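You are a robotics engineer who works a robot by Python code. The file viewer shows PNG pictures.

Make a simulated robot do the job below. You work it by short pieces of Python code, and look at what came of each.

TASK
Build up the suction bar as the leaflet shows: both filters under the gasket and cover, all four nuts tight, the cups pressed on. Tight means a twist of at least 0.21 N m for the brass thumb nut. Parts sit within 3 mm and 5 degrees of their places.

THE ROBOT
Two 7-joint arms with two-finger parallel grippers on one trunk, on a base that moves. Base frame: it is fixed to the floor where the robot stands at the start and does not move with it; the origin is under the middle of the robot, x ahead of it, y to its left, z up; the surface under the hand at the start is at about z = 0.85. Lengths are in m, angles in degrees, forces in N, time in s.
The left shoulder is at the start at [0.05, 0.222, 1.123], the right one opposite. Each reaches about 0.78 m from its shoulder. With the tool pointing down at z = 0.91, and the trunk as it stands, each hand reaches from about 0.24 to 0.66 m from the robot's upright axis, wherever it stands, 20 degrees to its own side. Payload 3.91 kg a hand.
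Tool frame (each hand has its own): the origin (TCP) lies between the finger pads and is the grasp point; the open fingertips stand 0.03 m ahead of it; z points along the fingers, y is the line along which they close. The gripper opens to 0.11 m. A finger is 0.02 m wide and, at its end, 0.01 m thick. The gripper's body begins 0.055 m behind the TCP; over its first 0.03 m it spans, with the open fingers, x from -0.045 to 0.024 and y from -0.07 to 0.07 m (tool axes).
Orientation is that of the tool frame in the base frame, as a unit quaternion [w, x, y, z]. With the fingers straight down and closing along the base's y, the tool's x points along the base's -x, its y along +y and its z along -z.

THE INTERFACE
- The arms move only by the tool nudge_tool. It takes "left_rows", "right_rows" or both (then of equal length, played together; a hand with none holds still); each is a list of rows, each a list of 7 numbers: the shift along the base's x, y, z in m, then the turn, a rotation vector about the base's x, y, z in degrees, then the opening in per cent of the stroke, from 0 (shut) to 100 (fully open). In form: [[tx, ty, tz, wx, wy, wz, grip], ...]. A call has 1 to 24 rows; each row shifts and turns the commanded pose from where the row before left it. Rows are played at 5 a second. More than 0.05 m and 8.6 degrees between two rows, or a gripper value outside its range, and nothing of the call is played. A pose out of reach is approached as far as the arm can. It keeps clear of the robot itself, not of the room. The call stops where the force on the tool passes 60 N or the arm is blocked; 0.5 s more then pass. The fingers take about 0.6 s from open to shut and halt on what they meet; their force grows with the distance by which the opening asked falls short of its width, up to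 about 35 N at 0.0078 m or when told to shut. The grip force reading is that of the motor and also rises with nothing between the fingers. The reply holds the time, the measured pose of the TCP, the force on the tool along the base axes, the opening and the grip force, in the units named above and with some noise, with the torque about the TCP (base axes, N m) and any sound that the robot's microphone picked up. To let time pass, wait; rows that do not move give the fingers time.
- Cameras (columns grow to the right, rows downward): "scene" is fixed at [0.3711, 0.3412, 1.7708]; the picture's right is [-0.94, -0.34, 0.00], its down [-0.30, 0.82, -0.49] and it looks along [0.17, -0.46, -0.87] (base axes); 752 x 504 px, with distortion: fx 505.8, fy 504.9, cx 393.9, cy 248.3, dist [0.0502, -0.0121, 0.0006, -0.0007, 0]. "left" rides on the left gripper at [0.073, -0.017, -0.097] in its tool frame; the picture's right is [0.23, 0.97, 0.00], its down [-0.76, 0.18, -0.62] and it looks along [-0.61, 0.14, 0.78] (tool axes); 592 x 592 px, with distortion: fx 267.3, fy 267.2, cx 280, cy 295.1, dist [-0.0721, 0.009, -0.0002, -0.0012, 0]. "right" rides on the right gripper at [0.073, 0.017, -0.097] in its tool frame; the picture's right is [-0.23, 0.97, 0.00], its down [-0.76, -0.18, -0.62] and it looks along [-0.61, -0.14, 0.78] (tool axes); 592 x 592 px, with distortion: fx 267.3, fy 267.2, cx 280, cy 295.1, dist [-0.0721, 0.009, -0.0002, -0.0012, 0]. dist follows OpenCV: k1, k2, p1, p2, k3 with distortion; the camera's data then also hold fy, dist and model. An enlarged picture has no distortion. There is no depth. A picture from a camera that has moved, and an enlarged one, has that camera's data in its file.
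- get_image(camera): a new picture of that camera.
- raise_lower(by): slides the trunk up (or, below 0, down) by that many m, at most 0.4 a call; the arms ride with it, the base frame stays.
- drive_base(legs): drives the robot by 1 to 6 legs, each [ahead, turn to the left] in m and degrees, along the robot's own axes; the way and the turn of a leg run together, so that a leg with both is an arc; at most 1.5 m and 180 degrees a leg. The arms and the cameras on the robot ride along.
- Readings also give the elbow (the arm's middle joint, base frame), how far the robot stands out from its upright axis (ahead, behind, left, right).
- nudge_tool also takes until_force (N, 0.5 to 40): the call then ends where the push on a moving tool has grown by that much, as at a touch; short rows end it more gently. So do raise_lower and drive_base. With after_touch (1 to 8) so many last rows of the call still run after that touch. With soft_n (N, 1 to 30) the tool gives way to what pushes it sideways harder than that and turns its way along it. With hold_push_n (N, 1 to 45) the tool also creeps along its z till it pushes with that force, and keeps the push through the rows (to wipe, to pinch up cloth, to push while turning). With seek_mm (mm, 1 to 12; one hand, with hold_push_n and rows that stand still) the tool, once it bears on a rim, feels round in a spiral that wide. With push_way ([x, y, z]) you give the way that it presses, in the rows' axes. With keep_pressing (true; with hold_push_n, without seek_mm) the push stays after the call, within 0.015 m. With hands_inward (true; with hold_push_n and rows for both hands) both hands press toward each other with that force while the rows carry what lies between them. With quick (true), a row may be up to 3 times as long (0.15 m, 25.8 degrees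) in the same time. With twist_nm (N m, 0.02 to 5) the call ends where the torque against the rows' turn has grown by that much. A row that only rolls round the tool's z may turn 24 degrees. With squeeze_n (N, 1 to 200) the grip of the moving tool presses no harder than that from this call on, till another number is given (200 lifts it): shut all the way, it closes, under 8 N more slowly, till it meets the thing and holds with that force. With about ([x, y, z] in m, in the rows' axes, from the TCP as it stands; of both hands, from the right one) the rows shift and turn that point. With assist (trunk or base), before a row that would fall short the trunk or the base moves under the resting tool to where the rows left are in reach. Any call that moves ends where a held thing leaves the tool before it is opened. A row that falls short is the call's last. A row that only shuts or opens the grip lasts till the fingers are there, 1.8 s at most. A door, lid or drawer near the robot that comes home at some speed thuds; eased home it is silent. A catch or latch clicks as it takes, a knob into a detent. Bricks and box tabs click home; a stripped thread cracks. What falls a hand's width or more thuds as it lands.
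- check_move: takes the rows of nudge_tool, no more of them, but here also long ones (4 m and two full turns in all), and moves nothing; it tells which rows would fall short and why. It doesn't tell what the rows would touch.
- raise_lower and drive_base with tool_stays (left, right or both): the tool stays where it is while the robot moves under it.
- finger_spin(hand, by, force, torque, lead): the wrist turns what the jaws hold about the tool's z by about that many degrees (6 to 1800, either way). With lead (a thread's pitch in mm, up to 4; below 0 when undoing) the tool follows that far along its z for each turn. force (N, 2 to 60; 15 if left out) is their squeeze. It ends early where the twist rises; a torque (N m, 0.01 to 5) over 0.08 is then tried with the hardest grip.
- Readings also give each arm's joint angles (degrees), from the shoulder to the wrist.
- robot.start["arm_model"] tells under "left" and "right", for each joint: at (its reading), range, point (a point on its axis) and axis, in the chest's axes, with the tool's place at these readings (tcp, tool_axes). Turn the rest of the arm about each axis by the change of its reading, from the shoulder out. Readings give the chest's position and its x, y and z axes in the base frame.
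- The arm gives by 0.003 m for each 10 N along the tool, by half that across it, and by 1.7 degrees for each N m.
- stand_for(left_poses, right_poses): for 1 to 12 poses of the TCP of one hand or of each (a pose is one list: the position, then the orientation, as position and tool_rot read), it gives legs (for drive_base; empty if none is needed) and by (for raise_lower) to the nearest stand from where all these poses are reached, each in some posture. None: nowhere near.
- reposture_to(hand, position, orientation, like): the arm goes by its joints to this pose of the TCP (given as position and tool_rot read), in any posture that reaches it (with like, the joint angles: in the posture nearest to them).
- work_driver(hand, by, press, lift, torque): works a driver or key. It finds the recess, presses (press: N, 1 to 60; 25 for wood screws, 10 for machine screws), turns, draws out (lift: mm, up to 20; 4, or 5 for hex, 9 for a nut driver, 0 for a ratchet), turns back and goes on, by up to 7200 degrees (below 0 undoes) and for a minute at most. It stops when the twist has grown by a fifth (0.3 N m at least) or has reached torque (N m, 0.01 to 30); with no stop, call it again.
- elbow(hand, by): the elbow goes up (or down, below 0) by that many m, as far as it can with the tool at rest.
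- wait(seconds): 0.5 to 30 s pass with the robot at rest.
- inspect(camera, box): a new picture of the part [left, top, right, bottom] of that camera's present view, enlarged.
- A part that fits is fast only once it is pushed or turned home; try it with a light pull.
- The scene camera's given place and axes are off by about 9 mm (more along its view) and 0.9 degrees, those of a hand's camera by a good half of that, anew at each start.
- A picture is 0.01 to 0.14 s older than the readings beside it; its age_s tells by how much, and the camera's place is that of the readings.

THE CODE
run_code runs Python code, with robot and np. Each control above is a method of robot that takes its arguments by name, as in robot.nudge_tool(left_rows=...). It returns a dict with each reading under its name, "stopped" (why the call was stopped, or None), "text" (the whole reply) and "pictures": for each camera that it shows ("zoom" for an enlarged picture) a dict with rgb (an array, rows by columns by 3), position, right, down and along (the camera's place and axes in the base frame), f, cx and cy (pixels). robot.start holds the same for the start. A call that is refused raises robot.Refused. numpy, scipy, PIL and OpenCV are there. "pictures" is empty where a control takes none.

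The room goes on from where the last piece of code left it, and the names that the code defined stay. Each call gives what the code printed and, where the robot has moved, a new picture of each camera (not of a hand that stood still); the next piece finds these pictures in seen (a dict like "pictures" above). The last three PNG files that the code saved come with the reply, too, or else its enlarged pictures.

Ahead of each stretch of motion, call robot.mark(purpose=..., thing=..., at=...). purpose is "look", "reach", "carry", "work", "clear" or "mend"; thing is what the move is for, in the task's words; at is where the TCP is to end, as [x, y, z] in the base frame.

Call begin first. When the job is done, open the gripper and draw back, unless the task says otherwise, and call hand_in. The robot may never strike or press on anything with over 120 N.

Request:
begin()

```text
The code runs in /workdir/runs/start0.
t: 0.0
left_position: [0.3221, 0.1126, 1.158]
left_tool_rot: [0.0, -0.001, 1.0, 0.0]
left_contact_force: [-0.3, 0.3, -0.4]
left_ft_torque: [-0.01, -0.01, -0.03]
left_grip_width: 0.1104
left_gripper_force: 0.2
left_joint angles: [111.7, 33.9, -68.7, 110.0, 120.7, -113.1, 86.0]
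left_elbow: [0.2859, 0.3713, 1.2253]
right_position: [0.3409, -0.2171, 1.2043]
right_tool_rot: [0.0, 0.001, 1.0, -0.001]
right_contact_force: [0.0, 0.9, 0.0]
right_ft_torque: [-0.01, 0.01, 0.01]
right_grip_width: 0.1101
right_gripper_force: 0.1
right_joint angles: [-16.9, 138.7, 49.3, 102.5, 140.4, -97.3, 44.8]
right_elbow: [0.1305, -0.4084, 1.3415]
trunk travel left (down, up): [-0.365, 0.118]
robot x, y, heading: [0.0001, 0.0021, 0.1]
stands out: [0.389, 0.293, 0.439, 0.481]
chest position: [-0.0008, -0.0002, 1.1229]
chest axes: [[1.0, 0.0, 0.0], [0.0, 1.0, 0.0], [0.0, 0.0, 1.0]]
at 0 s; pictures: scene, right, left
```

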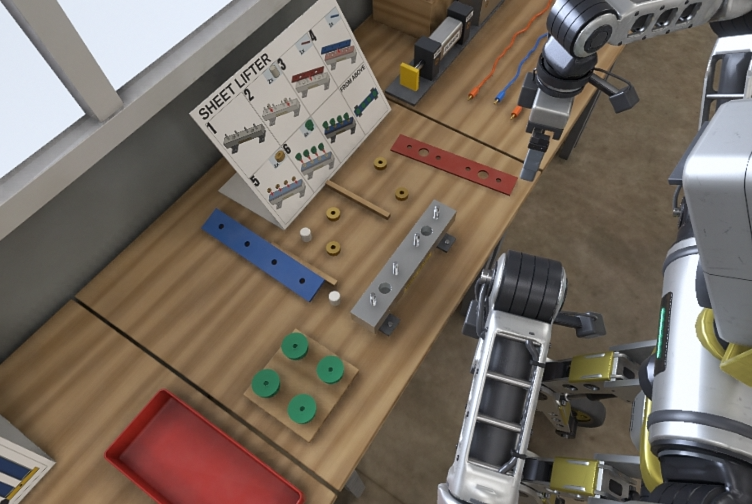

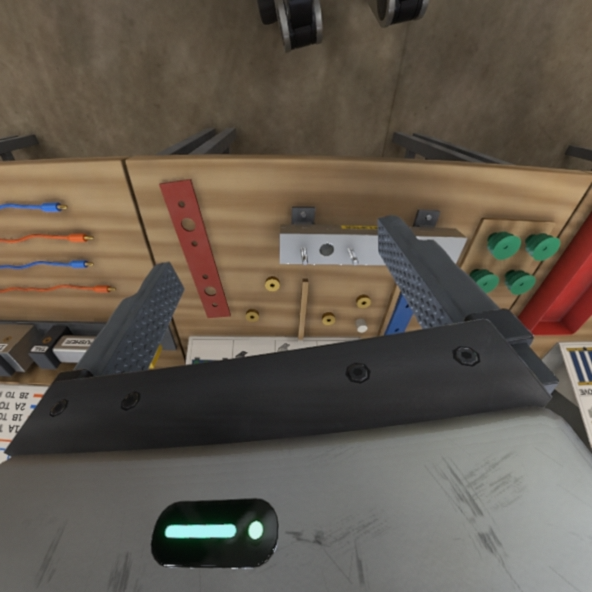

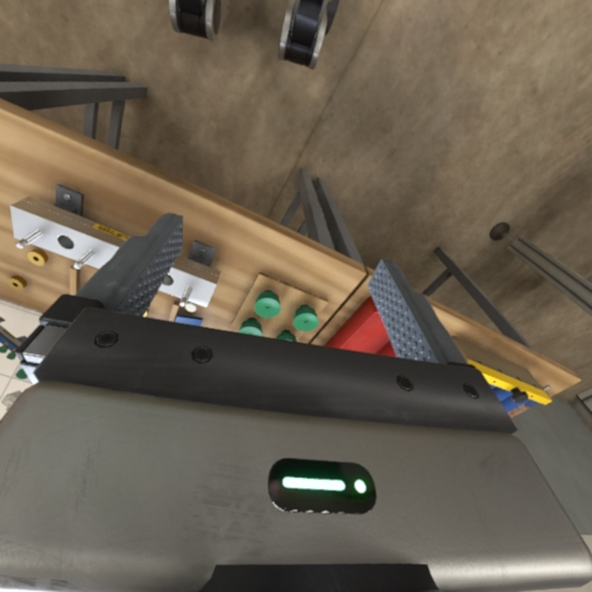

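```python
from PIL import Image
def zoom(cam, box, name):
    r = robot.inspect(camera=cam, box=box)
    p = r['pictures']['zoom']
    Image.fromarray(p['rgb']).save(name)
    return p
z1=zoom('scene',[180,0,400,230],'z1.png')
print({k:(v if k!='rgb' else v.shape) for k,v in z1.items()})
z2=zoom('scene',[190,60,310,180],'z2.png')
z3=zoom('scene',[280,10,400,130],'z3.png')
print(robot.start.keys())
print(robot.start['arm_model'])
for c,p in robot.start['pictures'].items(): print(c,{k:(v if k!='rgb' else v.shape) for k,v in p.items()})
```

```text
{'position': array([0.3711, 0.3412, 1.7708]), 'right': array([-0.9398, -0.3416,  0.    ]), 'down': array([-0.2971,  0.8173, -0.4938]), 'along': array([ 0.1687, -0.4641, -0.8696]), 'f': 1117.2, 'cx': 603.2, 'cy': 543.6, 'age_s': 0.047, 'rgb': (503, 752, 3)}
dict_keys(['stopped', 'text', 't', 'left_position', 'left_tool_rot', 'left_contact_force', 'left_ft_torque', 'left_grip_width', 'left_gripper_force', 'left_joint angles', 'left_elbow', 'right_position', 'right_tool_rot', 'right_contact_force', 'right_ft_torque', 'right_grip_width', 'right_gripper_force', 'right_joint angles', 'right_elbow', 'trunk travel left (down, up)', 'robot x, y, heading', 'stands out', 'chest position', 'chest axes', 'pictures', 'arm_model'])
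{'left': {'at': [111.72, 33.94, -68.71, 109.97, 120.71, -113.14, 85.96], 'range': [[-66.0, 170.0], [-23.0, 147.0], [-147.0, 147.0], [2.0, 144.0], [-164.0, 164.0], [-115.0, 115.0], [-172.0, 172.0]], 'point': [[0.05, 0.1578, 0.0], [0.05, 0.2222, 0.0], [0.1188, 0.2721, 0.0274], [0.2863, 0.3729, 0.102], [0.3092, 0.2936, 0.1476], [0.3219, 0.114, 0.2246], [0.3219, 0.114, 0.1696]], 'axis': [[0.0, -1.0, 0.0], [-0.3701, 0.0, 0.929], [-0.7707, -0.5583, -0.307], [0.5331, -0.3012, -0.7906], [-0.0648, 0.9172, -0.3931], [-0.9975, -0.0704, 0.0], [0.0, 0.0002, 1.0]], 'slides': [False, False, False, False, False, False, False], 'tcp': [0.3219, 0.114, 0.0346], 'tool_axes': [[-1.0, 0.0, 0.0], [0.0, 1.0, -0.0002], [0.0, -0.0002, -1.0]]}, 'right': {'at': [-16.86, 138.69, 49.27, 102.47, 140.39, -97.29, 44.85], 'range': [[-66.0, 170.0], [-23.0, 147.0], [-147.0, 147.0], [2.0, 144.0], [-164.0, 164.0], [-115.0, 115.0], [-172.0, 172.0]], 'point': [[0.05, -0.1578, 0.0], [0.05, -0.2222, 0.0], [0.0695, -0.2812, 0.0642], [0.1302, -0.4073, 0.2197], [0.2027, -0.3534, 0.2467], [0.3406, -0.2166, 0.2717], [0.3407, -0.2166, 0.2167]], 'axis': [[0.0, -1.0, 0.0], [-0.957, 0.0, 0.29], [0.2179, -0.6602, 0.7188], [-0.6003, 0.4901, 0.632], [0.7043, 0.6984, 0.1274], [0.7041, -0.7101, 0.0005], [0.0007, 0.0, -1.0]], 'slides': [False, False, False, False, False, False, False], 'tcp': [0.3408, -0.2166, 0.0817], 'tool_axes': [[-1.0, 0.0016, -0.0007], [0.0016, 1.0, 0.0], [0.0007, 0.0, -1.0]]}}
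scene {'position': array([0.3711, 0.3412, 1.7708]), 'right': array([-0.9398, -0.3416,  0.    ]), 'down': array([-0.2971,  0.8173, -0.4938]), 'along': array([ 0.1687, -0.4641, -0.8696]), 'f': 505.8, 'cx': 393.9, 'cy': 248.3, 'fy': 504.9, 'dist': array([ 0.0502, -0.0121,  0.0006, -0.0007,  0.    ]), 'model': 'radial', 'age_s': 0.047, 'rgb': (504, 752, 3)}
right {'position': array([ 0.2678, -0.1994,  1.3012]), 'right': array([0.2284, 0.9736, 0.0018]), 'down': array([ 0.7603, -0.1795,  0.6243]), 'along': array([ 0.6081, -0.1412, -0.7812]), 'f': 267.3, 'cx': 280.0, 'cy': 295.1, 'fy': 267.2, 'dist': array([-0.0721,  0.009 , -0.0002, -0.0012,  0.    ]), 'model': 'radial', 'age_s': 0.032, 'rgb': (592, 592, 3)}
left {'position': array([0.2489, 0.0964, 1.2542]), 'right': array([-2.271e-01,  9.738e-01,  1.000e-04]), 'down': array([0.7618, 0.1776, 0.6229]), 'along': array([ 0.6066,  0.1417, -0.7823]), 'f': 267.3, 'cx': 280.0, 'cy': 295.1, 'fy': 267.2, 'dist': array([-0.0721,  0.009 , -0.0002, -0.0012,  0.    ]), 'model': 'radial', 'age_s': 0.025, 'rgb': (592, 592, 3)}
at 0 s; pictures: z1.png, z2.png, z3.png
```

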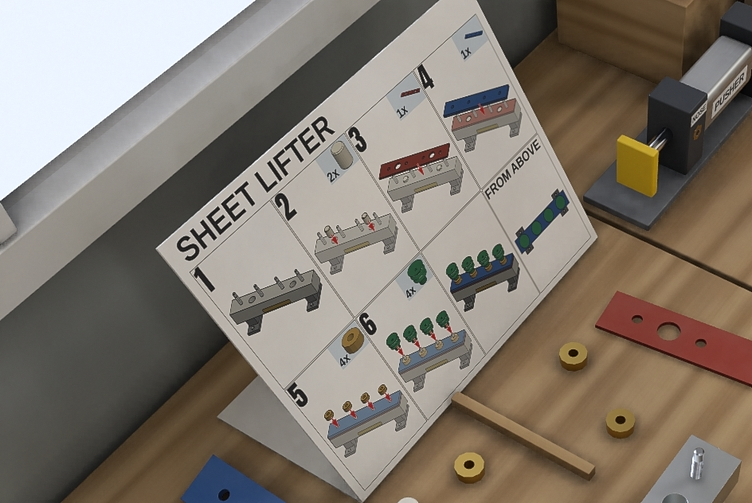

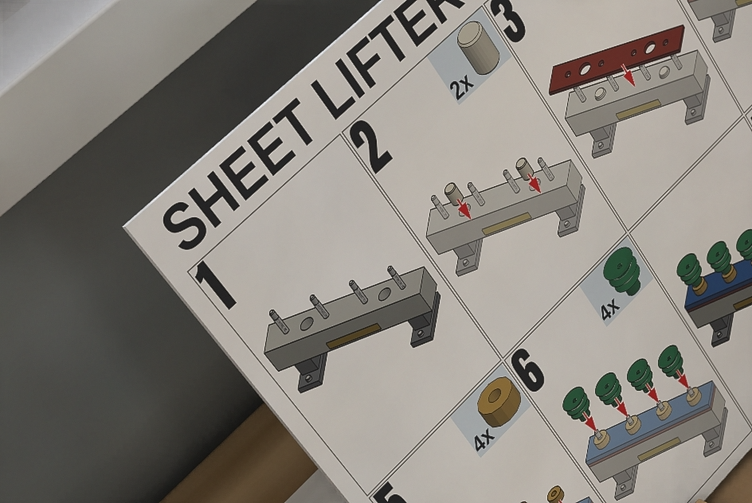

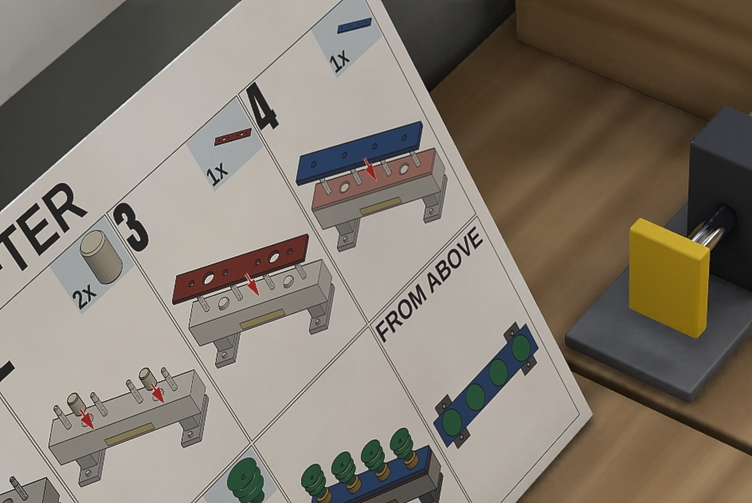

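```python
z1=zoom('scene',[335,190,475,345],'z1.png')
z2=zoom('scene',[190,190,360,320],'z2.png')
z3=zoom('scene',[360,115,530,230],'z3.png')
```

```text
at 0 s; pictures: z1.png, z2.png, z3.png
```

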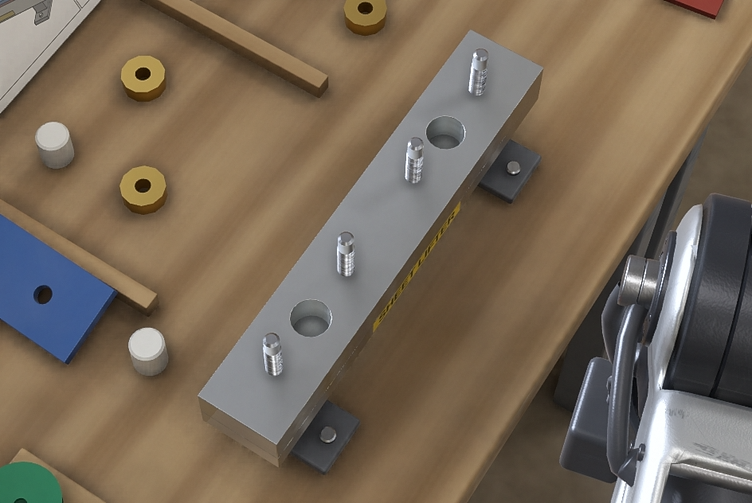

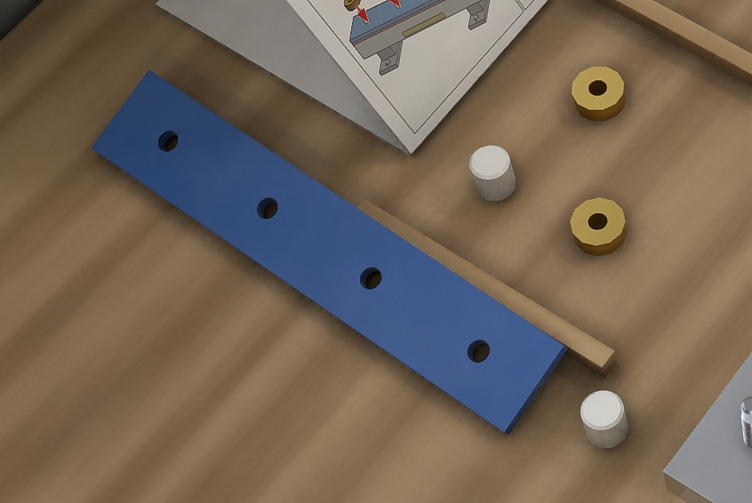

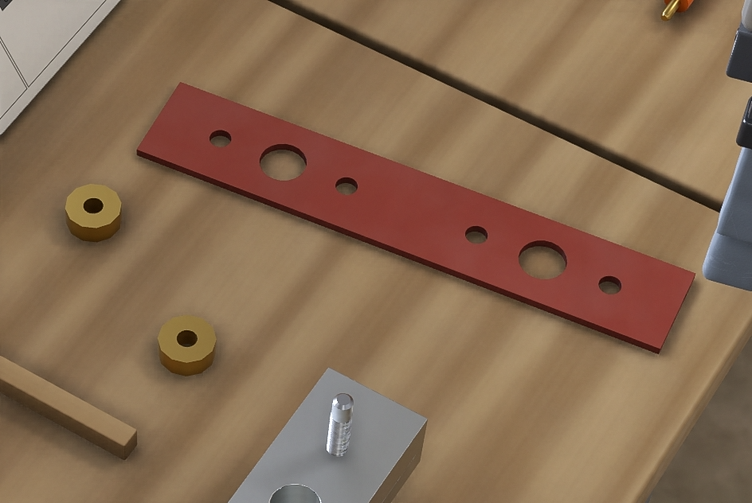

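```python
z1=zoom('scene',[235,320,370,445],'z1.png')
z2=zoom('scene',[250,105,370,225],'z2.png')
z3=zoom('right',[260,190,480,350],'z3.png')
```

```text
at 0 s; pictures: z1.png, z2.png, z3.png
```

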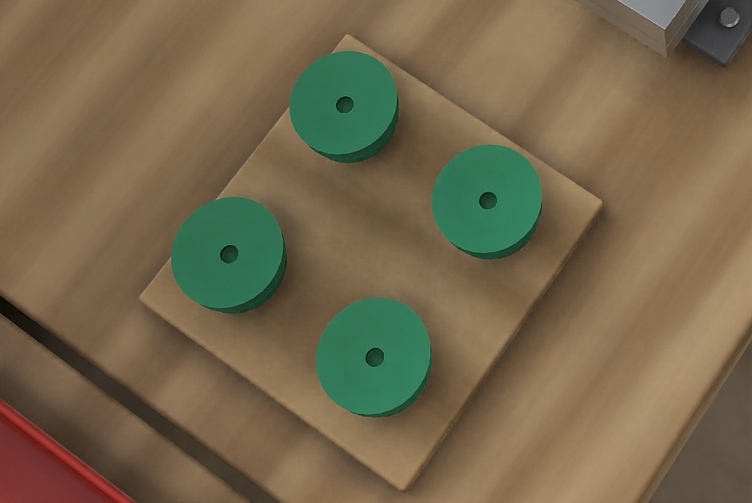

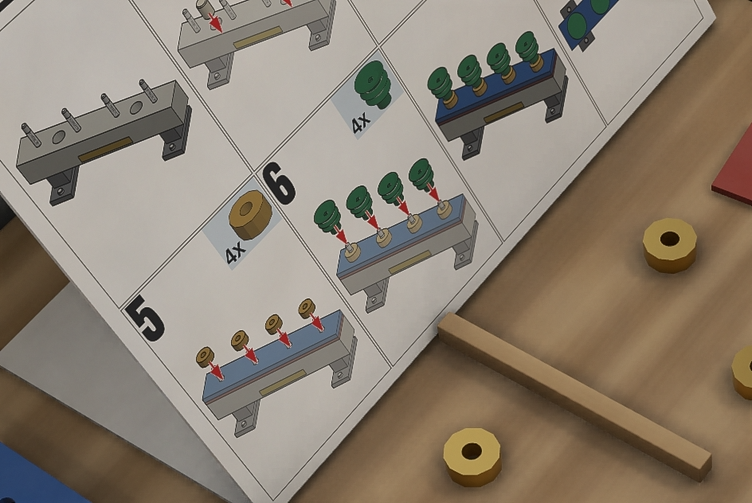

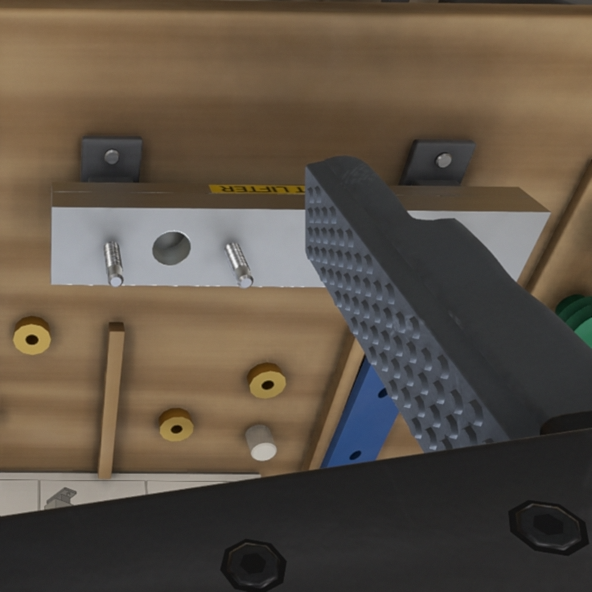

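```python
import cv2, json, pickle
from scipy.spatial.transform import Rotation as Rot
def ray(p,u,v):
    if 'dist' in p and p.get('dist') is not None:
        K=np.array([[p['f'],0,p['cx']],[0,p.get('fy',p['f']),p['cy']],[0,0,1]])
        x,y=cv2.undistortPoints(np.array([[[u,v]]],float),K,np.array(p['dist'],float))[0,0]
    else:
        x=(u-p['cx'])/p['f']; y=(v-p['cy'])/p.get('fy',p['f'])
    d=x*np.array(p['right'])+y*np.array(p['down'])+np.array(p['along'])
    return np.array(p['position'],float), d/np.linalg.norm(d)
def onz(p,u,v,z):
    o,d=ray(p,u,v); return o+d*(z-o[2])/d[2]
def tri(obs):
    A=np.zeros((3,3));b=np.zeros(3);L=[]
    for p,u,v in obs:
        o,d=ray(p,u,v);M=np.eye(3)-np.outer(d,d);A+=M;b+=M@o;L.append((o,M))
    X=np.linalg.solve(A,b)
    return X,[round(float(np.linalg.norm(M@(X-o)))*1000,1) for o,M in L]
np.set_printoptions(precision=4,suppress=True,linewidth=160)
S0=robot.start
zl1=zoom('left',[0,170,130,300],'z1.png')
zl2=zoom('left',[130,220,350,360],'z2.png')
zr1=zoom('right',[140,170,300,330],'z3.png')
for z in (zl1,zl2,zr1): print({k:(v if k!='rgb' else v.shape) for k,v in z.items()})
```

```text
{'position': array([0.2489, 0.0964, 1.2542]), 'right': array([-0.2271,  0.9738,  0.0001]), 'down': array([0.7618, 0.1776, 0.6229]), 'along': array([ 0.6066,  0.1417, -0.7823]), 'f': 1031.7, 'cx': 1183.1, 'cy': 550.1, 'age_s': 0.025, 'rgb': (592, 592, 3)}
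{'position': array([0.2489, 0.0964, 1.2542]), 'right': array([-0.2271,  0.9738,  0.0001]), 'down': array([0.7618, 0.1776, 0.6229]), 'along': array([ 0.6066,  0.1417, -0.7823]), 'f': 703.7, 'cx': 405.3, 'cy': 309.7, 'age_s': 0.025, 'rgb': (592, 592, 3)}
{'position': array([ 0.2678, -0.1994,  1.3012]), 'right': array([0.2284, 0.9736, 0.0018]), 'down': array([ 0.7603, -0.1795,  0.6243]), 'along': array([ 0.6081, -0.1412, -0.7812]), 'f': 957.8, 'cx': 518.6, 'cy': 464.2, 'age_s': 0.032, 'rgb': (592, 592, 3)}
at 0 s; pictures: z1.png, z2.png, z3.png
```

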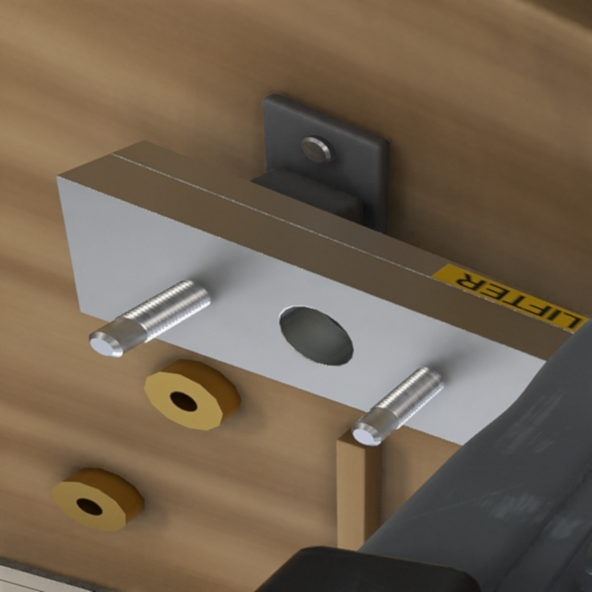

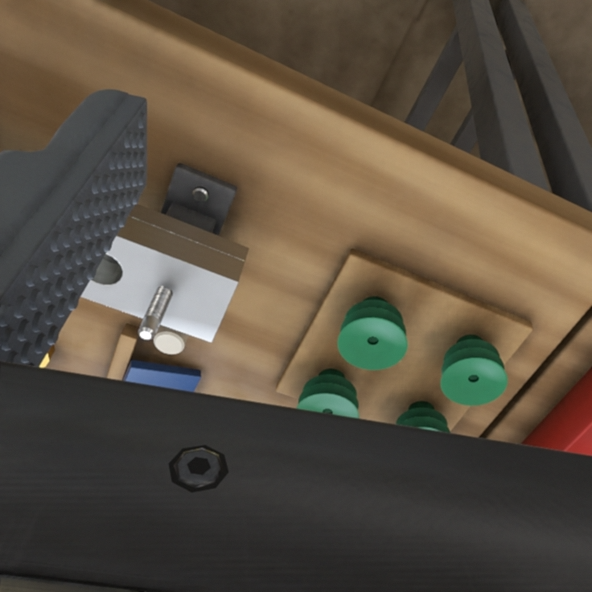

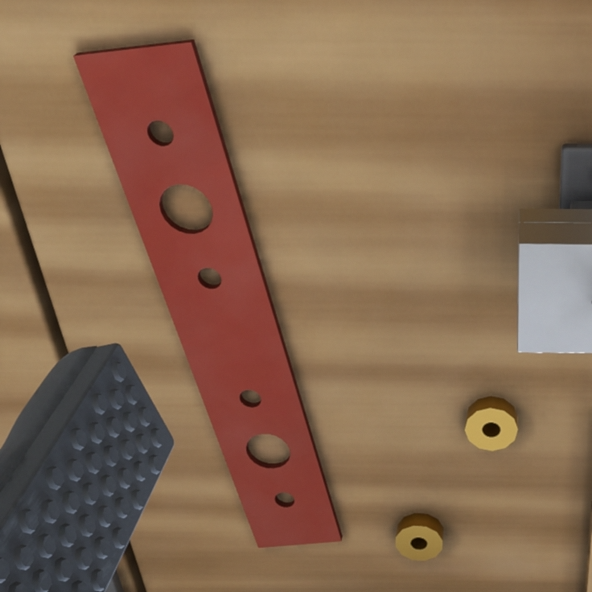

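```python
def Z(cam,box): return robot.inspect(camera=cam, box=box)['pictures']['zoom']
sBar=Z('scene',[335,190,475,345]); sCov=Z('scene',[190,190,360,320]); sGas=Z('scene',[360,115,530,230]); sCup=Z('scene',[235,320,370,445]); rBar=Z('right',[260,190,480,350])
lBar=zl1; lCup=zl2; rGas=zr1
OBS={
'stud1':[(sBar,481,54),(rBar,116,281),(lBar,104,346)],
'stud2':[(sBar,416,143),(rBar,246.5,282),(lBar,366,436)],
'stud3':[(sBar,346,238)],
'stud4':[(sBar,271,339),(lCup,146,334)],
'bore1':[(sBar,445.5,132),(rBar,171.5,248),(lBar,316,335.5)],
'bore2':[(sBar,311.5,318)],
'cNR':[(sBar,543,68),(rBar,52,207),(lBar,57,177),(rGas,519,244)],
'cFR':[(sBar,471,30),(rBar,52,284),(lBar,80,310),(rGas,518.5,352)],
'cNL':[(sBar,276,445),(rBar,549,212),(lCup,238,281)],
'cFL':[(sBar,198,396),(lCup,211,342)],
'bolt1':[(sBar,513.5,167.5),(rBar,111,157),(lBar,315,151)],
'bolt2':[(sBar,328,434),(rBar,444,160),(lCup,200,195)],
'nutA':[(sGas,187,338.5),(rGas,491,429.5),(lBar,183.5,401)],
'nutB':[(sGas,93,205),(rGas,419,543),(lBar,89,506.5)],
'nutC':[(sCov,598,88),(rBar,176.5,429)],
'nutD':[(sCov,598,221),(rBar,267.5,384.5)],
'filA':[(sCov,490,162),(rBar,264,451)],
'filB':[(sCov,602.5,409),(lCup,169,343)],
'g1':[(sGas,610,285),(rGas,160.5,133)],
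'gb1':[(sGas,543,259.5),(rGas,186.5,208.5)],
'g2':[(sGas,476,235),(rGas,210,278)],
'g3':[(sGas,346.5,185.5),(rGas,250.5,398.5)],
'gb2':[(sGas,283,162),(rGas,268.5,451)],
'g4':[(sGas,220,138.5),(rGas,285,500)],
'gc1':[(sGas,695,274),(rGas,75,55)],
'gc2':[(sGas,660,349),(rGas,192,42)],
'gc3':[(sGas,137,151),(rGas,339,541)],
'gc4':[(sGas,180,82),(rGas,258,547)],
'cup1':[(sCup,488,200.5),(lCup,373,340.5)],
'cup2':[(sCup,374.5,357),(lCup,473.5,378.5)],
'cup3':[(sCup,345,104.5),(lCup,328,411)],
}
for k,o in OBS.items():
    if len(o)>1: print(k,*tri(o))
Image.fromarray(sCov['rgb']).save('z1.png')
```

```text
stud1 [ 0.483  -0.2106  0.9526] [1.7, 2.8, 2.8]
stud2 [ 0.4993 -0.1357  0.9552] [2.5, 3.0, 3.7]
stud4 [0.5317 0.0103 0.9558] [3.3, 3.3]
bore1 [ 0.4909 -0.1734  0.914 ] [2.3, 2.9, 3.6]
cNR [ 0.4486 -0.2413  0.9118] [1.7, 1.4, 2.9, 1.5]
cFR [ 0.5006 -0.2535  0.9131] [1.8, 2.4, 3.9, 2.5]
cNL [0.5147 0.0527 0.9192] [2.6, 3.8, 4.9]
cFL [0.5647 0.0406 0.9181] [2.9, 2.9]
bolt1 [ 0.4496 -0.2006  0.8512] [2.4, 2.3, 3.1]
bolt2 [0.4981 0.0161 0.8595] [3.1, 3.2, 4.9]
nutA [ 0.5837 -0.2894  0.8515] [1.8, 4.3, 3.5]
nutB [ 0.6597 -0.3555  0.8513] [2.0, 5.2, 3.6]
nutC [ 0.7028 -0.1851  0.8624] [3.5, 3.5]
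nutD [ 0.6682 -0.1053  0.8635] [2.9, 2.9]
filA [ 0.7333 -0.1135  0.8764] [3.6, 3.6]
filB [0.6174 0.003  0.8703] [3.3, 3.3]
g1 [ 0.3879 -0.4038  0.8421] [0.6, 0.6]
gb1 [ 0.4254 -0.4077  0.8429] [0.1, 0.1]
g2 [ 0.4634 -0.4118  0.8432] [0.6, 0.6]
g3 [ 0.5378 -0.4193  0.8462] [1.7, 1.7]
gb2 [ 0.5748 -0.423   0.8472] [2.3, 2.3]
g4 [ 0.612  -0.4267  0.8484] [2.9, 2.9]
gc1 [ 0.3471 -0.427   0.84  ] [1.5, 1.5]
gc2 [ 0.3532 -0.3703  0.8448] [1.3, 1.3]
gc3 [ 0.6521 -0.4051  0.8477] [4.1, 4.1]
gc4 [ 0.6463 -0.4588  0.8473] [3.4, 3.4]
cup1 [0.5599 0.1436 0.8958] [3.2, 3.2]
cup2 [0.5776 0.22   0.8969] [2.8, 2.8]
cup3 [0.6375 0.1252 0.8932] [3.1, 3.1]
at 0 s; pictures: z1.png
```

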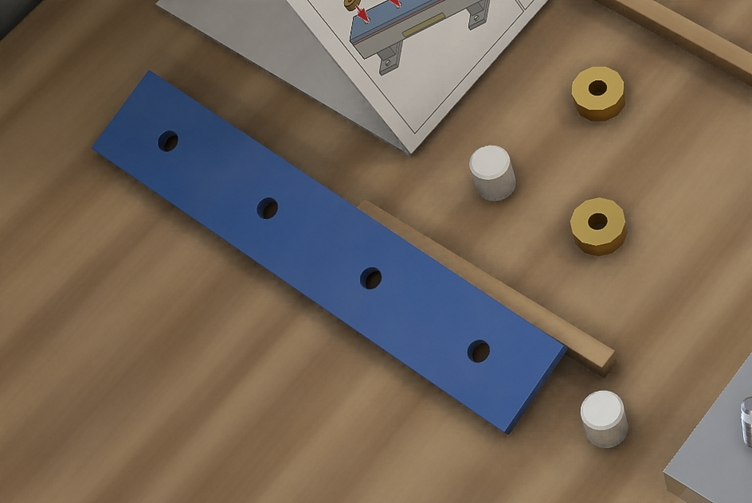

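```python
from scipy.optimize import least_squares
def tag(p,cam):
    p['cam']=cam; return p
for p in (sBar,sCov,sGas,sCup): tag(p,'scene')
for p in (rBar,rGas): tag(p,'right')
for p in (lBar,lCup): tag(p,'left')
for c in S0['pictures']: tag(S0['pictures'][c],c)
CAL={c:np.zeros(6) for c in ('scene','left','right')}
def camRT(p,cal=None):
    c=(cal or CAL)[p['cam']]
    R=np.array([p['right'],p['down'],p['along']],float).T
    U,_,Vt=np.linalg.svd(R);R=U@Vt
    return R@Rot.from_rotvec(c[3:]).as_matrix(), np.array(p['position'],float)+R@c[:3]
def norm_xy(p,u,v):
    if p.get('dist') is not None:
        K=np.array([[p['f'],0,p['cx']],[0,p.get('fy',p['f']),p['cy']],[0,0,1]])
        return cv2.undistortPointsIter(np.array([[[u,v]]],float),K,np.array(p['dist'],float),None,None,(3,50,1e-9))[0,0]
    return np.array([(u-p['cx'])/p['f'],(v-p['cy'])/p.get('fy',p['f'])])
def ray(p,u,v,cal=None):
    R,o=camRT(p,cal); x,y=norm_xy(p,u,v); d=R@np.array([x,y,1]); return o,d/np.linalg.norm(d)
def proj(p,X):
    R,o=camRT(p); Xc=(np.atleast_2d(X)-o)@R
    K=np.array([[p['f'],0,p['cx']],[0,p.get('fy',p['f']),p['cy']],[0,0,1]])
    d=np.array(p['dist'],float) if p.get('dist') is not None else np.zeros(5)
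    return cv2.projectPoints(Xc.astype(float),np.zeros(3),np.zeros(3),K,d)[0][:,0].squeeze()
def Z(cam,box): return tag(robot.inspect(camera=cam, box=[int(round(b)) for b in box])['pictures']['zoom'],cam)
LEVEL={'stud':['stud1','stud2','stud3','stud4'],'bar':['bore1','bore2','cNR','cFR','cNL','cFL'],'bolt':['bolt1','bolt2'],'nut':['nutA','nutB','nutC','nutD'],'fil':['filA','filB'],'gas':['g1','g2','g3','g4','gb1','gb2','gc1','gc2','gc3','gc4'],'cup':['cup1','cup2','cup3','cup4']}
OBS['cup4']=[(sCup,229,254)]
def BA(extra=None,verbose=True):
    global PT
    names=list(OBS)
    X0=[]
    for k in names:
        if 'PT' in globals() and k in PT: X0.append(PT[k])
        elif len(OBS[k])>1: X0.append(tri(OBS[k])[0])
        else: X0.append(onz(*OBS[k][0],0.88))
    cams=['scene','left','right']
    pre=[]
    for i,k in enumerate(names):
        for p,u,v in OBS[k]:
            R=np.array([p['right'],p['down'],p['along']],float).T;U,_,Vt=np.linalg.svd(R)
            pre.append((i,cams.index(p['cam']),U@Vt,np.array(p['position'],float),norm_xy(p,u,v),p['f']))
    I=np.array([a[0] for a in pre]);C=np.array([a[1] for a in pre]);RR=np.array([a[2] for a in pre]);OO=np.array([a[3] for a in pre]);XY=np.array([a[4] for a in pre]);F=np.array([a[5] for a in pre])
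    keys=[(a[1],)+tuple(np.round(a[3]/0.004).astype(int)) for a in pre]
    # per-view pose noise for hand cameras
    vpos=[];V=[]
    for a in pre:
        for j,(c,o) in enumerate(vpos):
            if c==a[1] and np.linalg.norm(o-a[3])<0.002: V.append(j);break
        else: vpos.append((a[1],a[3]));V.append(len(vpos)-1)
    V=np.array(V);nv=len(vpos)
    def f(x,ret=False):
        cal=x[:18].reshape(3,6);vw=x[18:18+6*nv].reshape(nv,6);X=x[18+6*nv:].reshape(-1,3)
        cc=cal[C]+vw[V]
        Xc=np.einsum('nij,ni->nj',RR,X[I]-OO)-cc[:,:3]
        Xc=Rot.from_rotvec(-cc[:,3:]).apply(Xc)
        e=(Xc[:,:2]/Xc[:,2:]-XY)*F[:,None]
        if ret: return e
        r=[e.ravel()/1.0]
        r.append(cal[0]/np.array([.006,.006,.010,.010,.010,.010]))
        for j in (1,2): r.append(cal[j]/np.array([.003,.003,.005,.006,.006,.006]))
        r.append((vw/np.array([.0002]*3+[.0007]*3)).ravel())
        P=dict(zip(names,X))
        for g,l in LEVEL.items():
            zz=np.array([P[k][2] for k in l if k in P])
            if len(zz)>1: r.append((zz-zz.mean())/0.0002)
        if extra: r.append(np.array(extra(P)))
        return np.concatenate(r)
    x0=np.concatenate([CAL[c] for c in cams]+[np.zeros(6*nv)]+X0)
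    s=least_squares(f,x0,loss='soft_l1',f_scale=2.0,x_scale=0.001)
    for j,c in enumerate(cams): CAL[c]=s.x[6*j:6*j+6]
    PT=dict(zip(names,s.x[18+6*nv:].reshape(-1,3)))
    e=f(s.x,True)
    sd=np.sqrt(np.diag(np.linalg.pinv(s.jac.T@s.jac)))
    if verbose:
        for j,c in enumerate(cams): print(c,CAL[c][:3]*1000,np.degrees(CAL[c][3:]),'sd',np.round(sd[6*j:6*j+3]*1000,1),np.round(np.degrees(sd[6*j+3:6*j+6]),2))
        for i,k in enumerate(names): print(k,PT[k],'sd',np.round(sd[18+6*nv+3*i:18+6*nv+3*i+3]*1000,1),np.round(np.linalg.norm(e[I==i],axis=1),1))
def extra(P):
    return list((P['stud1']-2*P['stud2']+P['stud3'])/0.0002)+list((P['stud2']-2*P['stud3']+P['stud4'])/0.0002)+[(P['g1'][2]-0.854)/0.01]
BA(extra)
sc=S0['pictures']['scene'];rc=S0['pictures']['right'];lc=S0['pictures']['left']
for uv in [(0,160),(130,157),(350,161),(590,171)]: print('edge',onz(rc,*uv,0.85))
for uv in [(168,141),(267.5,208),(371,278),(478.5,351),(150,70),(92,147),(507,430),(565,346)]: print('cov',onz(sCov,*uv,0.857))
for uv in [(412,153),(157,5)]: print('leaf',onz(sCov,*uv,0.85))
for uv in [(285,229),(391,111)]: print('leaf',onz(sc,*uv,0.85))
z1=zoom('scene',[400,200,752,504],'z1.png')
```

```text
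scene [ -0.4695   0.2897 -11.8378] [-0.0545  0.0575  0.638 ] sd [4.  3.2 7.5] [0.18 0.23 0.23]
left [-2.2349  0.2105 -3.2723] [-0.3926 -0.0743 -0.0334] sd [2.6 2.2 3.4] [0.23 0.2  0.19]
right [ 1.6765 -1.3176  3.4758] [ 0.3309  0.1264 -0.1204] sd [2.8 2.3 3.5] [0.23 0.2  0.2 ]
stud1 [ 0.4784 -0.2072  0.9596] sd [3.8 3.1 4.5] [0.2 0.6 0.2]
stud2 [ 0.4962 -0.1345  0.9596] sd [3.9 2.7 4.5] [0.4 0.3 0.7]
stud3 [ 0.514  -0.0619  0.9596] sd [4.  2.5 4.5] [0.3]
stud4 [0.5318 0.0107 0.9596] sd [4.1 2.6 4.5] [0.5 0.3]
bore1 [ 0.4873 -0.1713  0.9199] sd [3.9 2.9 4.8] [0.3 0.4 0.2]
bore2 [ 0.5224 -0.0259  0.9199] sd [4.2 2.6 4.8] [0.]
cNR [ 0.4441 -0.2371  0.9198] sd [3.7 3.3 4.8] [0.8 0.5 0.6 0.8]
cFR [ 0.4954 -0.2497  0.9199] sd [4.  3.4 4.8] [0.6 1.  0.7 1. ]
cNL [0.5145 0.053  0.9198] sd [4.1 2.8 4.8] [0.6 0.5 0.5]
cFL [0.5665 0.0404 0.9199] sd [4.5 2.8 4.8] [0.5 0.7]
bolt1 [ 0.446  -0.1969  0.8597] sd [3.8 3.1 5.4] [0.8 1.1 0.4]
bolt2 [0.4978 0.0165 0.8598] sd [4.1 2.7 5.4] [0.6 0.7 0.2]
nutA [ 0.5776 -0.2843  0.8608] sd [4.8 3.8 5.5] [0.1 0.2 0.3]
nutB [ 0.6525 -0.3495  0.8608] sd [5.5 4.5 5.5] [0.4 0.5 0.2]
nutC [ 0.701  -0.1838  0.8608] sd [5.9 3.4 5.5] [0.1 0.3]
nutD [ 0.6675 -0.1041  0.8608] sd [5.5 3.  5.5] [0.2 0.2]
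filA [ 0.7329 -0.1124  0.8739] sd [6.2 3.2 5.4] [0.2 0.3]
filB [0.6186 0.0028 0.8739] sd [5.  2.8 5.4] [0.3 0.4]
g1 [ 0.3828 -0.3937  0.8535] sd [3.7 4.7 5.8] [0.1 0. ]
gb1 [ 0.4197 -0.3982  0.8535] sd [3.9 4.7 5.8] [0.4 0.4]
g2 [ 0.4571 -0.4026  0.8535] sd [4.1 4.8 5.8] [0.1 0.2]
g3 [ 0.5314 -0.4119  0.8535] sd [4.6 4.9 5.8] [0.3 0.3]
gb2 [ 0.5684 -0.4163  0.8535] sd [4.9 5.  5.8] [0.3 0.2]
g4 [ 0.6057 -0.4208  0.8535] sd [5.3 5.1 5.8] [0.3 0.3]
gc1 [ 0.3426 -0.415   0.8535] sd [3.6 4.9 5.8] [0.4 0.3]
gc2 [ 0.3491 -0.3623  0.8535] sd [3.6 4.4 5.8] [0.2 0.1]
gc3 [ 0.6454 -0.3991  0.8535] sd [5.6 5.  5.8] [1.8 1.7]
gc4 [ 0.6391 -0.452   0.8535] sd [5.6 5.5 5.8] [0.3 0.4]
cup1 [0.5641 0.1443 0.8946] sd [4.5 3.4 5.2] [0.1 0.1]
cup2 [0.5832 0.2217 0.8946] sd [4.8 4.  5.2] [0.1 0.2]
cup3 [0.6415 0.1253 0.8946] sd [5.3 3.4 5.2] [0.3 0.6]
cup4 [0.6606 0.2029 0.8946] sd [5.5 3.9 5.2] [0.]
edge [ 0.2378 -0.6565  0.85  ]
edge [ 0.2937 -0.4423  0.85  ]
edge [ 0.3797 -0.1106  0.85  ]
edge [0.4718 0.2992 0.85  ]
cov [ 0.9149 -0.0744  0.857 ]
cov [ 0.8424 -0.0541  0.857 ]
cov [ 0.7699 -0.0336  0.857 ]
cov [ 0.6975 -0.013   0.857 ]
cov [ 0.948  -0.1133  0.857 ]
cov [ 0.953 -0.057  0.857]
cov [0.665  0.0232 0.857 ]
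cov [ 0.6558 -0.0306  0.857 ]
leaf [ 0.7862 -0.1156  0.85  ]
leaf [ 0.9711 -0.1587  0.85  ]
leaf [ 0.7865 -0.1168  0.85  ]
leaf [ 0.6862 -0.5182  0.85  ]
at 0 s; pictures: z1.png
```

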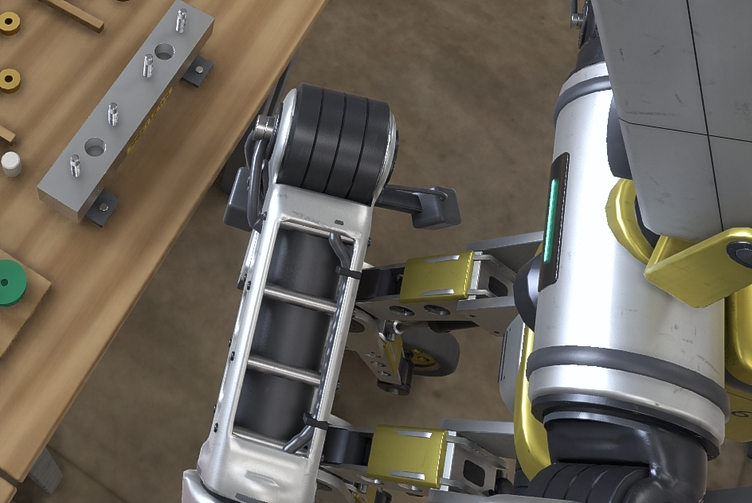

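```python
print('knee R',tri([(rc,303,40),(lc,196,30)]),'knee L',tri([(rc,403,15),(lc,298,55)]))
ang=np.arctan2(PT['stud4'][0]-PT['stud1'][0],PT['stud4'][1]-PT['stud1'][1]);print(np.degrees(ang))
nv=np.array([np.cos(ang),-np.sin(ang),0]);tv=np.array([np.sin(ang),np.cos(ang),0])
def nt(X): return np.array([X@nv,X@tv,X[2]])
def onplane(p,u,v,n,d0):
    o,d=ray(p,u,v);return o+d*(d0-o@n)/(d@n)
print('leaflet top',nt(onplane(sc,190,112,tv,0.074)))
for uv in [(366,200),(357,208),(616,352),(604,366)]: print('strip',nt(onz(sCov,*uv,0.860)))
for uv in [(150,70),(92,147),(507,430),(565,346)]: print('cov',nt(onz(sCov,*uv,0.857)))
for k in PT: print(k,nt(PT[k]))
# trunk front: light strip on the y=0 plane
for uv in [(666,312),(660,350),(645,365),(637,400),(640,440),(612,362),(575,368),(682,235)]: print(uv,onplane(sc,*uv,np.array([0,1,0.]),0.0),onplane(sc,*uv,np.array([0,1,0.]),-0.12))
# table legs
for uv in [(305,170),(322,178),(145,93),(125,78)]: print('leg l',nt(onz(lc,*uv,0.0)))
for uv in [(397,137),(222,130)]: print('leg r',nt(onz(rc,*uv,0.0)))
z1=zoom('scene',[530,200,752,504],'z1.png')
z2=zoom('right',[130,0,500,200],'z2.png')
z3=zoom('left',[0,0,400,280],'z3.png')
```

```text
knee R (array([ 0.1773, -0.117 ,  0.448 ]), [1.2, 1.2]) knee L (array([0.1754, 0.1191, 0.4546]), [1.8, 1.8])
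13.759224509143808
leaflet top [0.9404 0.074  1.1137]
strip [0.7875 0.1156 0.86  ]
strip [0.7884 0.1222 0.86  ]
strip [0.6187 0.1155 0.86  ]
strip [0.6191 0.1254 0.86  ]
cov [0.9477 0.1154 0.857 ]
cov [0.9392 0.1713 0.857 ]
cov [0.6404 0.1807 0.857 ]
cov [0.6443 0.1262 0.857 ]
stud1 [ 0.514  -0.0874  0.9596]
stud2 [ 0.514  -0.0126  0.9596]
stud3 [0.514  0.0621 0.9596]
stud4 [0.514  0.1369 0.9596]
bore1 [ 0.514  -0.0504  0.9199]
bore2 [0.5136 0.0991 0.9199]
cNR [ 0.4877 -0.1247  0.9198]
cFR [ 0.5406 -0.1247  0.9199]
cNL [0.4872 0.1739 0.9198]
cFL [0.5406 0.174  0.9199]
bolt1 [ 0.4801 -0.0851  0.8597]
bolt2 [0.4796 0.1344 0.8598]
nutA [ 0.6287 -0.1387  0.8608]
nutB [ 0.7169 -0.1843  0.8608]
nutC [ 0.7246 -0.0118  0.8608]
nutD [0.6731 0.0577 0.8608]
filA [0.7386 0.0651 0.8739]
filB [0.6002 0.1498 0.8739]
g1 [ 0.4655 -0.2914  0.8535]
gb1 [ 0.5024 -0.2869  0.8535]
g2 [ 0.5397 -0.2823  0.8535]
g3 [ 0.6141 -0.2737  0.8535]
gb2 [ 0.6511 -0.2691  0.8535]
g4 [ 0.6884 -0.2646  0.8535]
gc1 [ 0.4315 -0.3216  0.8535]
gc2 [ 0.4253 -0.2689  0.8535]
gc3 [ 0.7218 -0.2342  0.8535]
gc4 [ 0.7283 -0.287   0.8535]
cup1 [0.5136 0.2743 0.8946]
cup2 [0.5137 0.3541 0.8946]
cup3 [0.5932 0.2743 0.8946]
cup4 [0.5934 0.3542 0.8946]
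(666, 312) [0.1312 0.     1.1784] [ 0.0489 -0.12    0.97  ]
(660, 350) [0.0912 0.     1.0689] [-0.005  -0.12    0.8227]
(645, 365) [0.0847 0.     1.0027] [-0.0137 -0.12    0.7336]
(637, 400) [0.0345 0.     0.8457] [-0.0813 -0.12    0.5223]
(640, 440) [-0.0602  0.      0.6209] [-0.2088 -0.12    0.2198]
(612, 362) [0.1238 0.     0.9743] [ 0.0389 -0.12    0.6954]
(575, 368) [0.1596 0.     0.8988] [ 0.0871 -0.12    0.5938]
(682, 235) [0.1859 0.     1.3367] [ 0.1225 -0.12    1.1831]
leg l [0.437  0.3839 0.    ]
leg l [0.4317 0.4695 0.    ]
leg l [ 0.4594 -0.3175  0.    ]
leg l [ 0.4424 -0.3987  0.    ]
leg r [0.4536 0.3849 0.    ]
leg r [ 0.4435 -0.3691  0.    ]
at 0 s; pictures: z1.png, z2.png, z3.png
```

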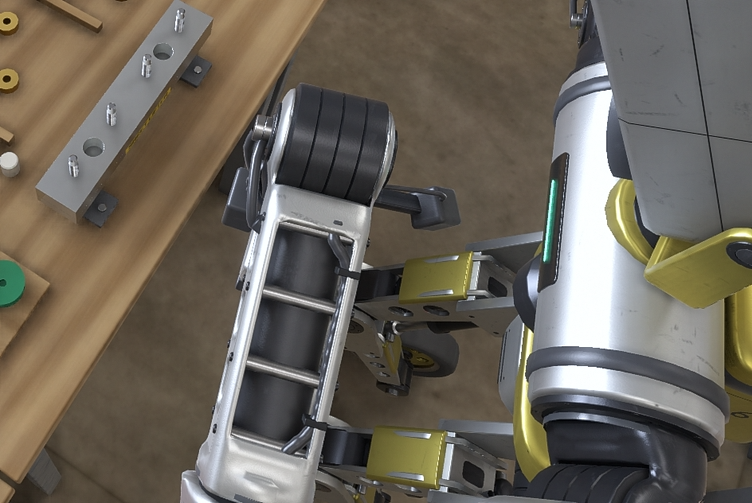

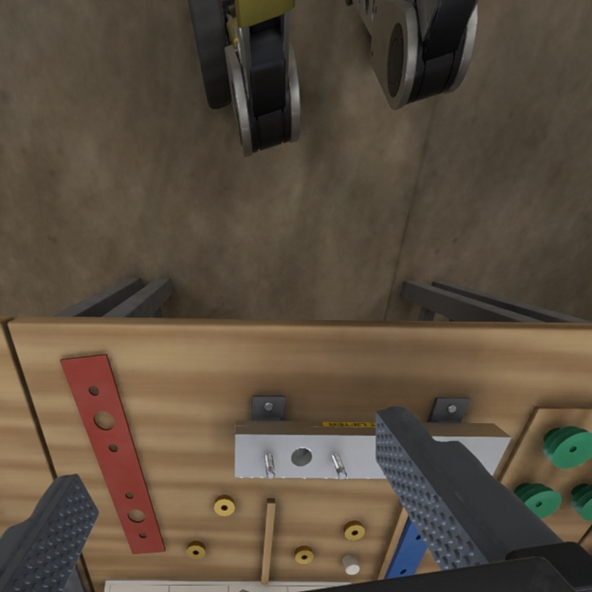

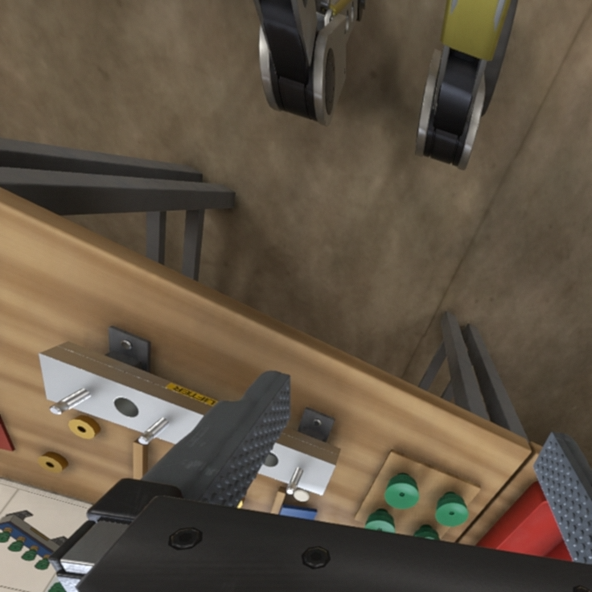

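```python
def Zat(cam,X,half,pic=None):
    pic=pic or tag(robot.get_image(camera=cam)['pictures'][cam],cam)
    u,v=proj(pic,X)
    return Z(cam,[u-half,v-half,u+half,v+half])
def save(p,name,pts=None,scale=1):
    im=p['rgb'].copy()
    if scale!=1: im=cv2.resize(im,None,fx=scale,fy=scale,interpolation=cv2.INTER_CUBIC)
    if pts is not None:
        for u,v in np.atleast_2d(proj(p,np.array(pts))):
            if abs(u)<5000 and abs(v)<5000: cv2.circle(im,(int(round(((u+.5)*scale-.5)*8)),int(round(((v+.5)*scale-.5)*8))),8,(255,0,255),-1,cv2.LINE_AA,3)
    Image.fromarray(im).save(name)
def W(n,t,z): return n*nv+t*tv+np.array([0,0,z])
sC1=Zat('scene',W(0.64,0.14,0.86),38,sc);sC2=Zat('scene',W(0.87,0.14,0.86),42,sc);sB2=Zat('scene',W(0.514,0.1,0.93),38,sc);sB1=Zat('scene',W(0.514,-0.05,0.93),38,sc);sN=Zat('scene',W(0.71,0.04,0.86),38,sc)
save(sC1,'z1.png');save(sC2,'z2.png');save(sB2,'z3.png')
print(sC1['f'],sC2['f'])
```

```text
3350.2 3038.0
at 0 s; pictures: z1.png, z2.png, z3.png
```

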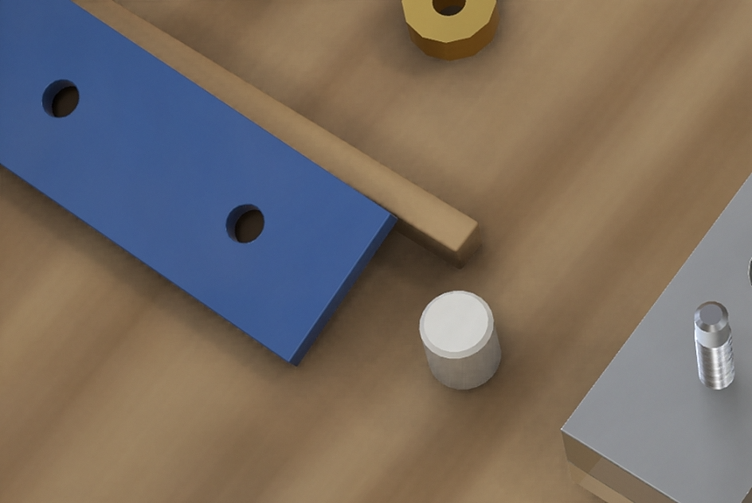

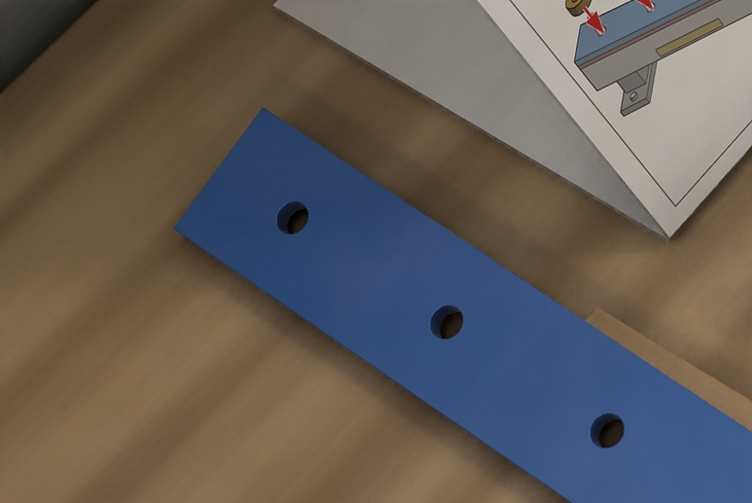

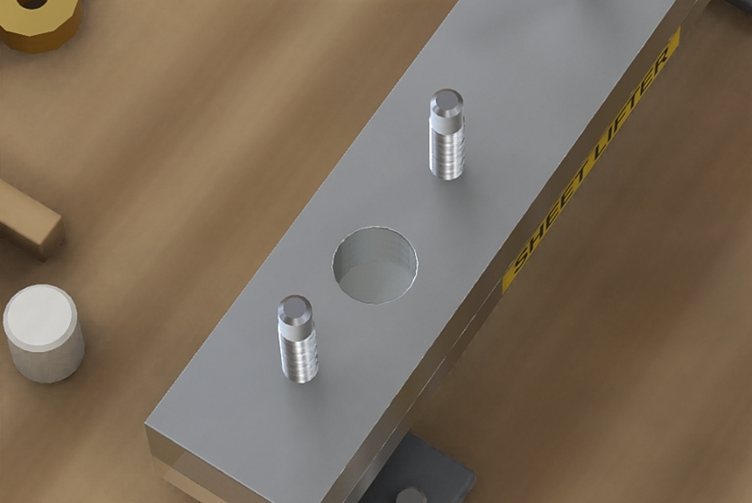

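```python
def fitpose(obs,X0,R0,extra=None):
    def f(x):
        R=Rot.from_rotvec(x[3:])*R0
        r=[proj(p,x[:3]+R.apply(m))-np.array([u,v]) for p,m,u,v in obs]
        if extra: r.append(np.array(extra(x[:3],R)))
        return np.concatenate(r)
    s=least_squares(f,np.r_[X0,0,0,0]);return s.x[:3],Rot.from_rotvec(s.x[3:])*R0,s.fun
Rt=Rot.from_rotvec([0,0,-ang])
covobs=[(sC1,[-.1125,0,0],245,223.5),(sC1,[-.0375,0,0],60.5,98.5),(sC2,[-.0375,0,0],607,430.5),(sC2,[.0375,0,0],446.5,322),(sC2,[.1125,0,0],292.5,217.5),(sC2,[.15,-.027,0],263,107),(sC2,[.15,.027,0],173.5,228),(sC1,[-.15,.027,0],290,360),(sC1,[-.15,-.027,0],391,213)]
X,R,e=fitpose(covobs,W(.79,.15,.86),Rt);print(nt(X),(Rt.inv()*R).as_euler('xyz',degrees=True),e.round(1))
def dist(p,a,b,z): return np.linalg.norm(onz(p,*a,z)-onz(p,*b,z))*1000
print('filter d',dist(sC1,(419.5,324),(493.5,324),.873),'bore d',dist(sB2,(332.5,265),(418.5,265),.92),'stud',dist(sB2,(430,150),(465,150),.93),'tip flat',dist(sB2,(437,100),(457,100),.96),'cover hole',dist(sC1,(226,223),(264,223),.861),'nut',dist(sC1,(402,5),(496,5),.861),'nut hole',dist(sC1,(432,3),(465,3),.861),'gasket hole',dist(sGas,(465,235),(487.5,235),.853),'big',dist(sGas,(519,259),(567,259),.853),'cup',dist(sCup,(433,200),(543,200),.895))
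def zfrom(p,u,v,XY):
    o,d=ray(p,u,v);s=((XY[:2]-o[:2])@d[:2])/(d[:2]@d[:2]);return (o+s*d)[2]
print('filter bottom',zfrom(sC1,464.5,353,onz(sC1,456.5,322,.8739)),'bore floor',zfrom(sB2,379,298,onz(sB2,375.5,265,.92)))
AM=S0['arm_model']
def FK(h,q):
    m=AM[h];R=Rot.identity();t=np.zeros(3);pts=[]
    for i in range(7):
        p=np.array(m['point'][i]);a=np.array(m['axis'][i]);a=a/np.linalg.norm(a)
        pts.append(R.apply(p)+t)
        Ri=Rot.from_rotvec(a*np.radians(q[i]-m['at'][i]))
        t=t+R.apply(p-Ri.apply(p));R=R*Ri
    return R.apply(m['tcp'])+t,R*Rot.from_matrix(np.array(m['tool_axes']).T),pts
R0=Rot.from_quat([0,1,0,0])
def ORI(psi): return Rot.from_euler('z',psi,degrees=True)*Rt*R0
def wxyz(R): q=R.as_quat();return [float(q[3]),float(q[0]),float(q[1]),float(q[2])]
def pose(X,R): return [float(a) for a in X]+wxyz(R)
Lp=[pose(W(.79,.15,.885),ORI(0)),pose(W(.79,.15,.98),ORI(0)),pose(W(.6,.15,.89),ORI(-50)),pose(W(.514,.025,.96),ORI(-90)),pose(W(.514,.025,1.01),ORI(-90)),pose(W(.514,.354,.9),ORI(0)),pose(W(.514,-.087,1.03),ORI(-45)),pose(W(.7386,.065,.89),ORI(-30))]
Rp=[pose(W(.7386,.065,.89),ORI(45)),pose(W(.577,-.278,.88),ORI(7)),pose(W(.514,.025,.96),ORI(90)),pose(W(.717,-.184,.88),ORI(0)),pose(W(.514,-.087,1.0),ORI(45))]
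print(robot.stand_for(left_poses=Lp,right_poses=Rp)['text'])
print(robot.stand_for(left_poses=Lp,right_poses=Rp[1:])['text'])
```

```text
[0.7943 0.1487 0.8552] [-16.4025  -0.5898  -1.8447] [ 0.2 -1.   0.7 -0.4  0.6  0.2  0.6  0.2  0.3  0.4 -0.5 -0.2 -0.6  0.  -1.   1.  -0.3 -0.2]
filter d 21.909060126645876 bore d 24.32456087085745 stud 9.968008301408098 tip flat 5.540909382685463 cover hole 11.594911696486868 nut 29.72299991702767 nut hole 10.438223828747127 gasket hole 11.859029389680396 big 25.121647911542762 cup 48.14319890557134
filter bottom 0.8511937013664314 bore floor 0.8975043551863512
legs: [[0.225, 0.0], [0.0, -15.0]]
by: 0.1
legs: [[0.0, -18.4], [0.2372, 0.0], [0.0, 3.4]]
by: 0.1
at 0 s; pictures: scene
```

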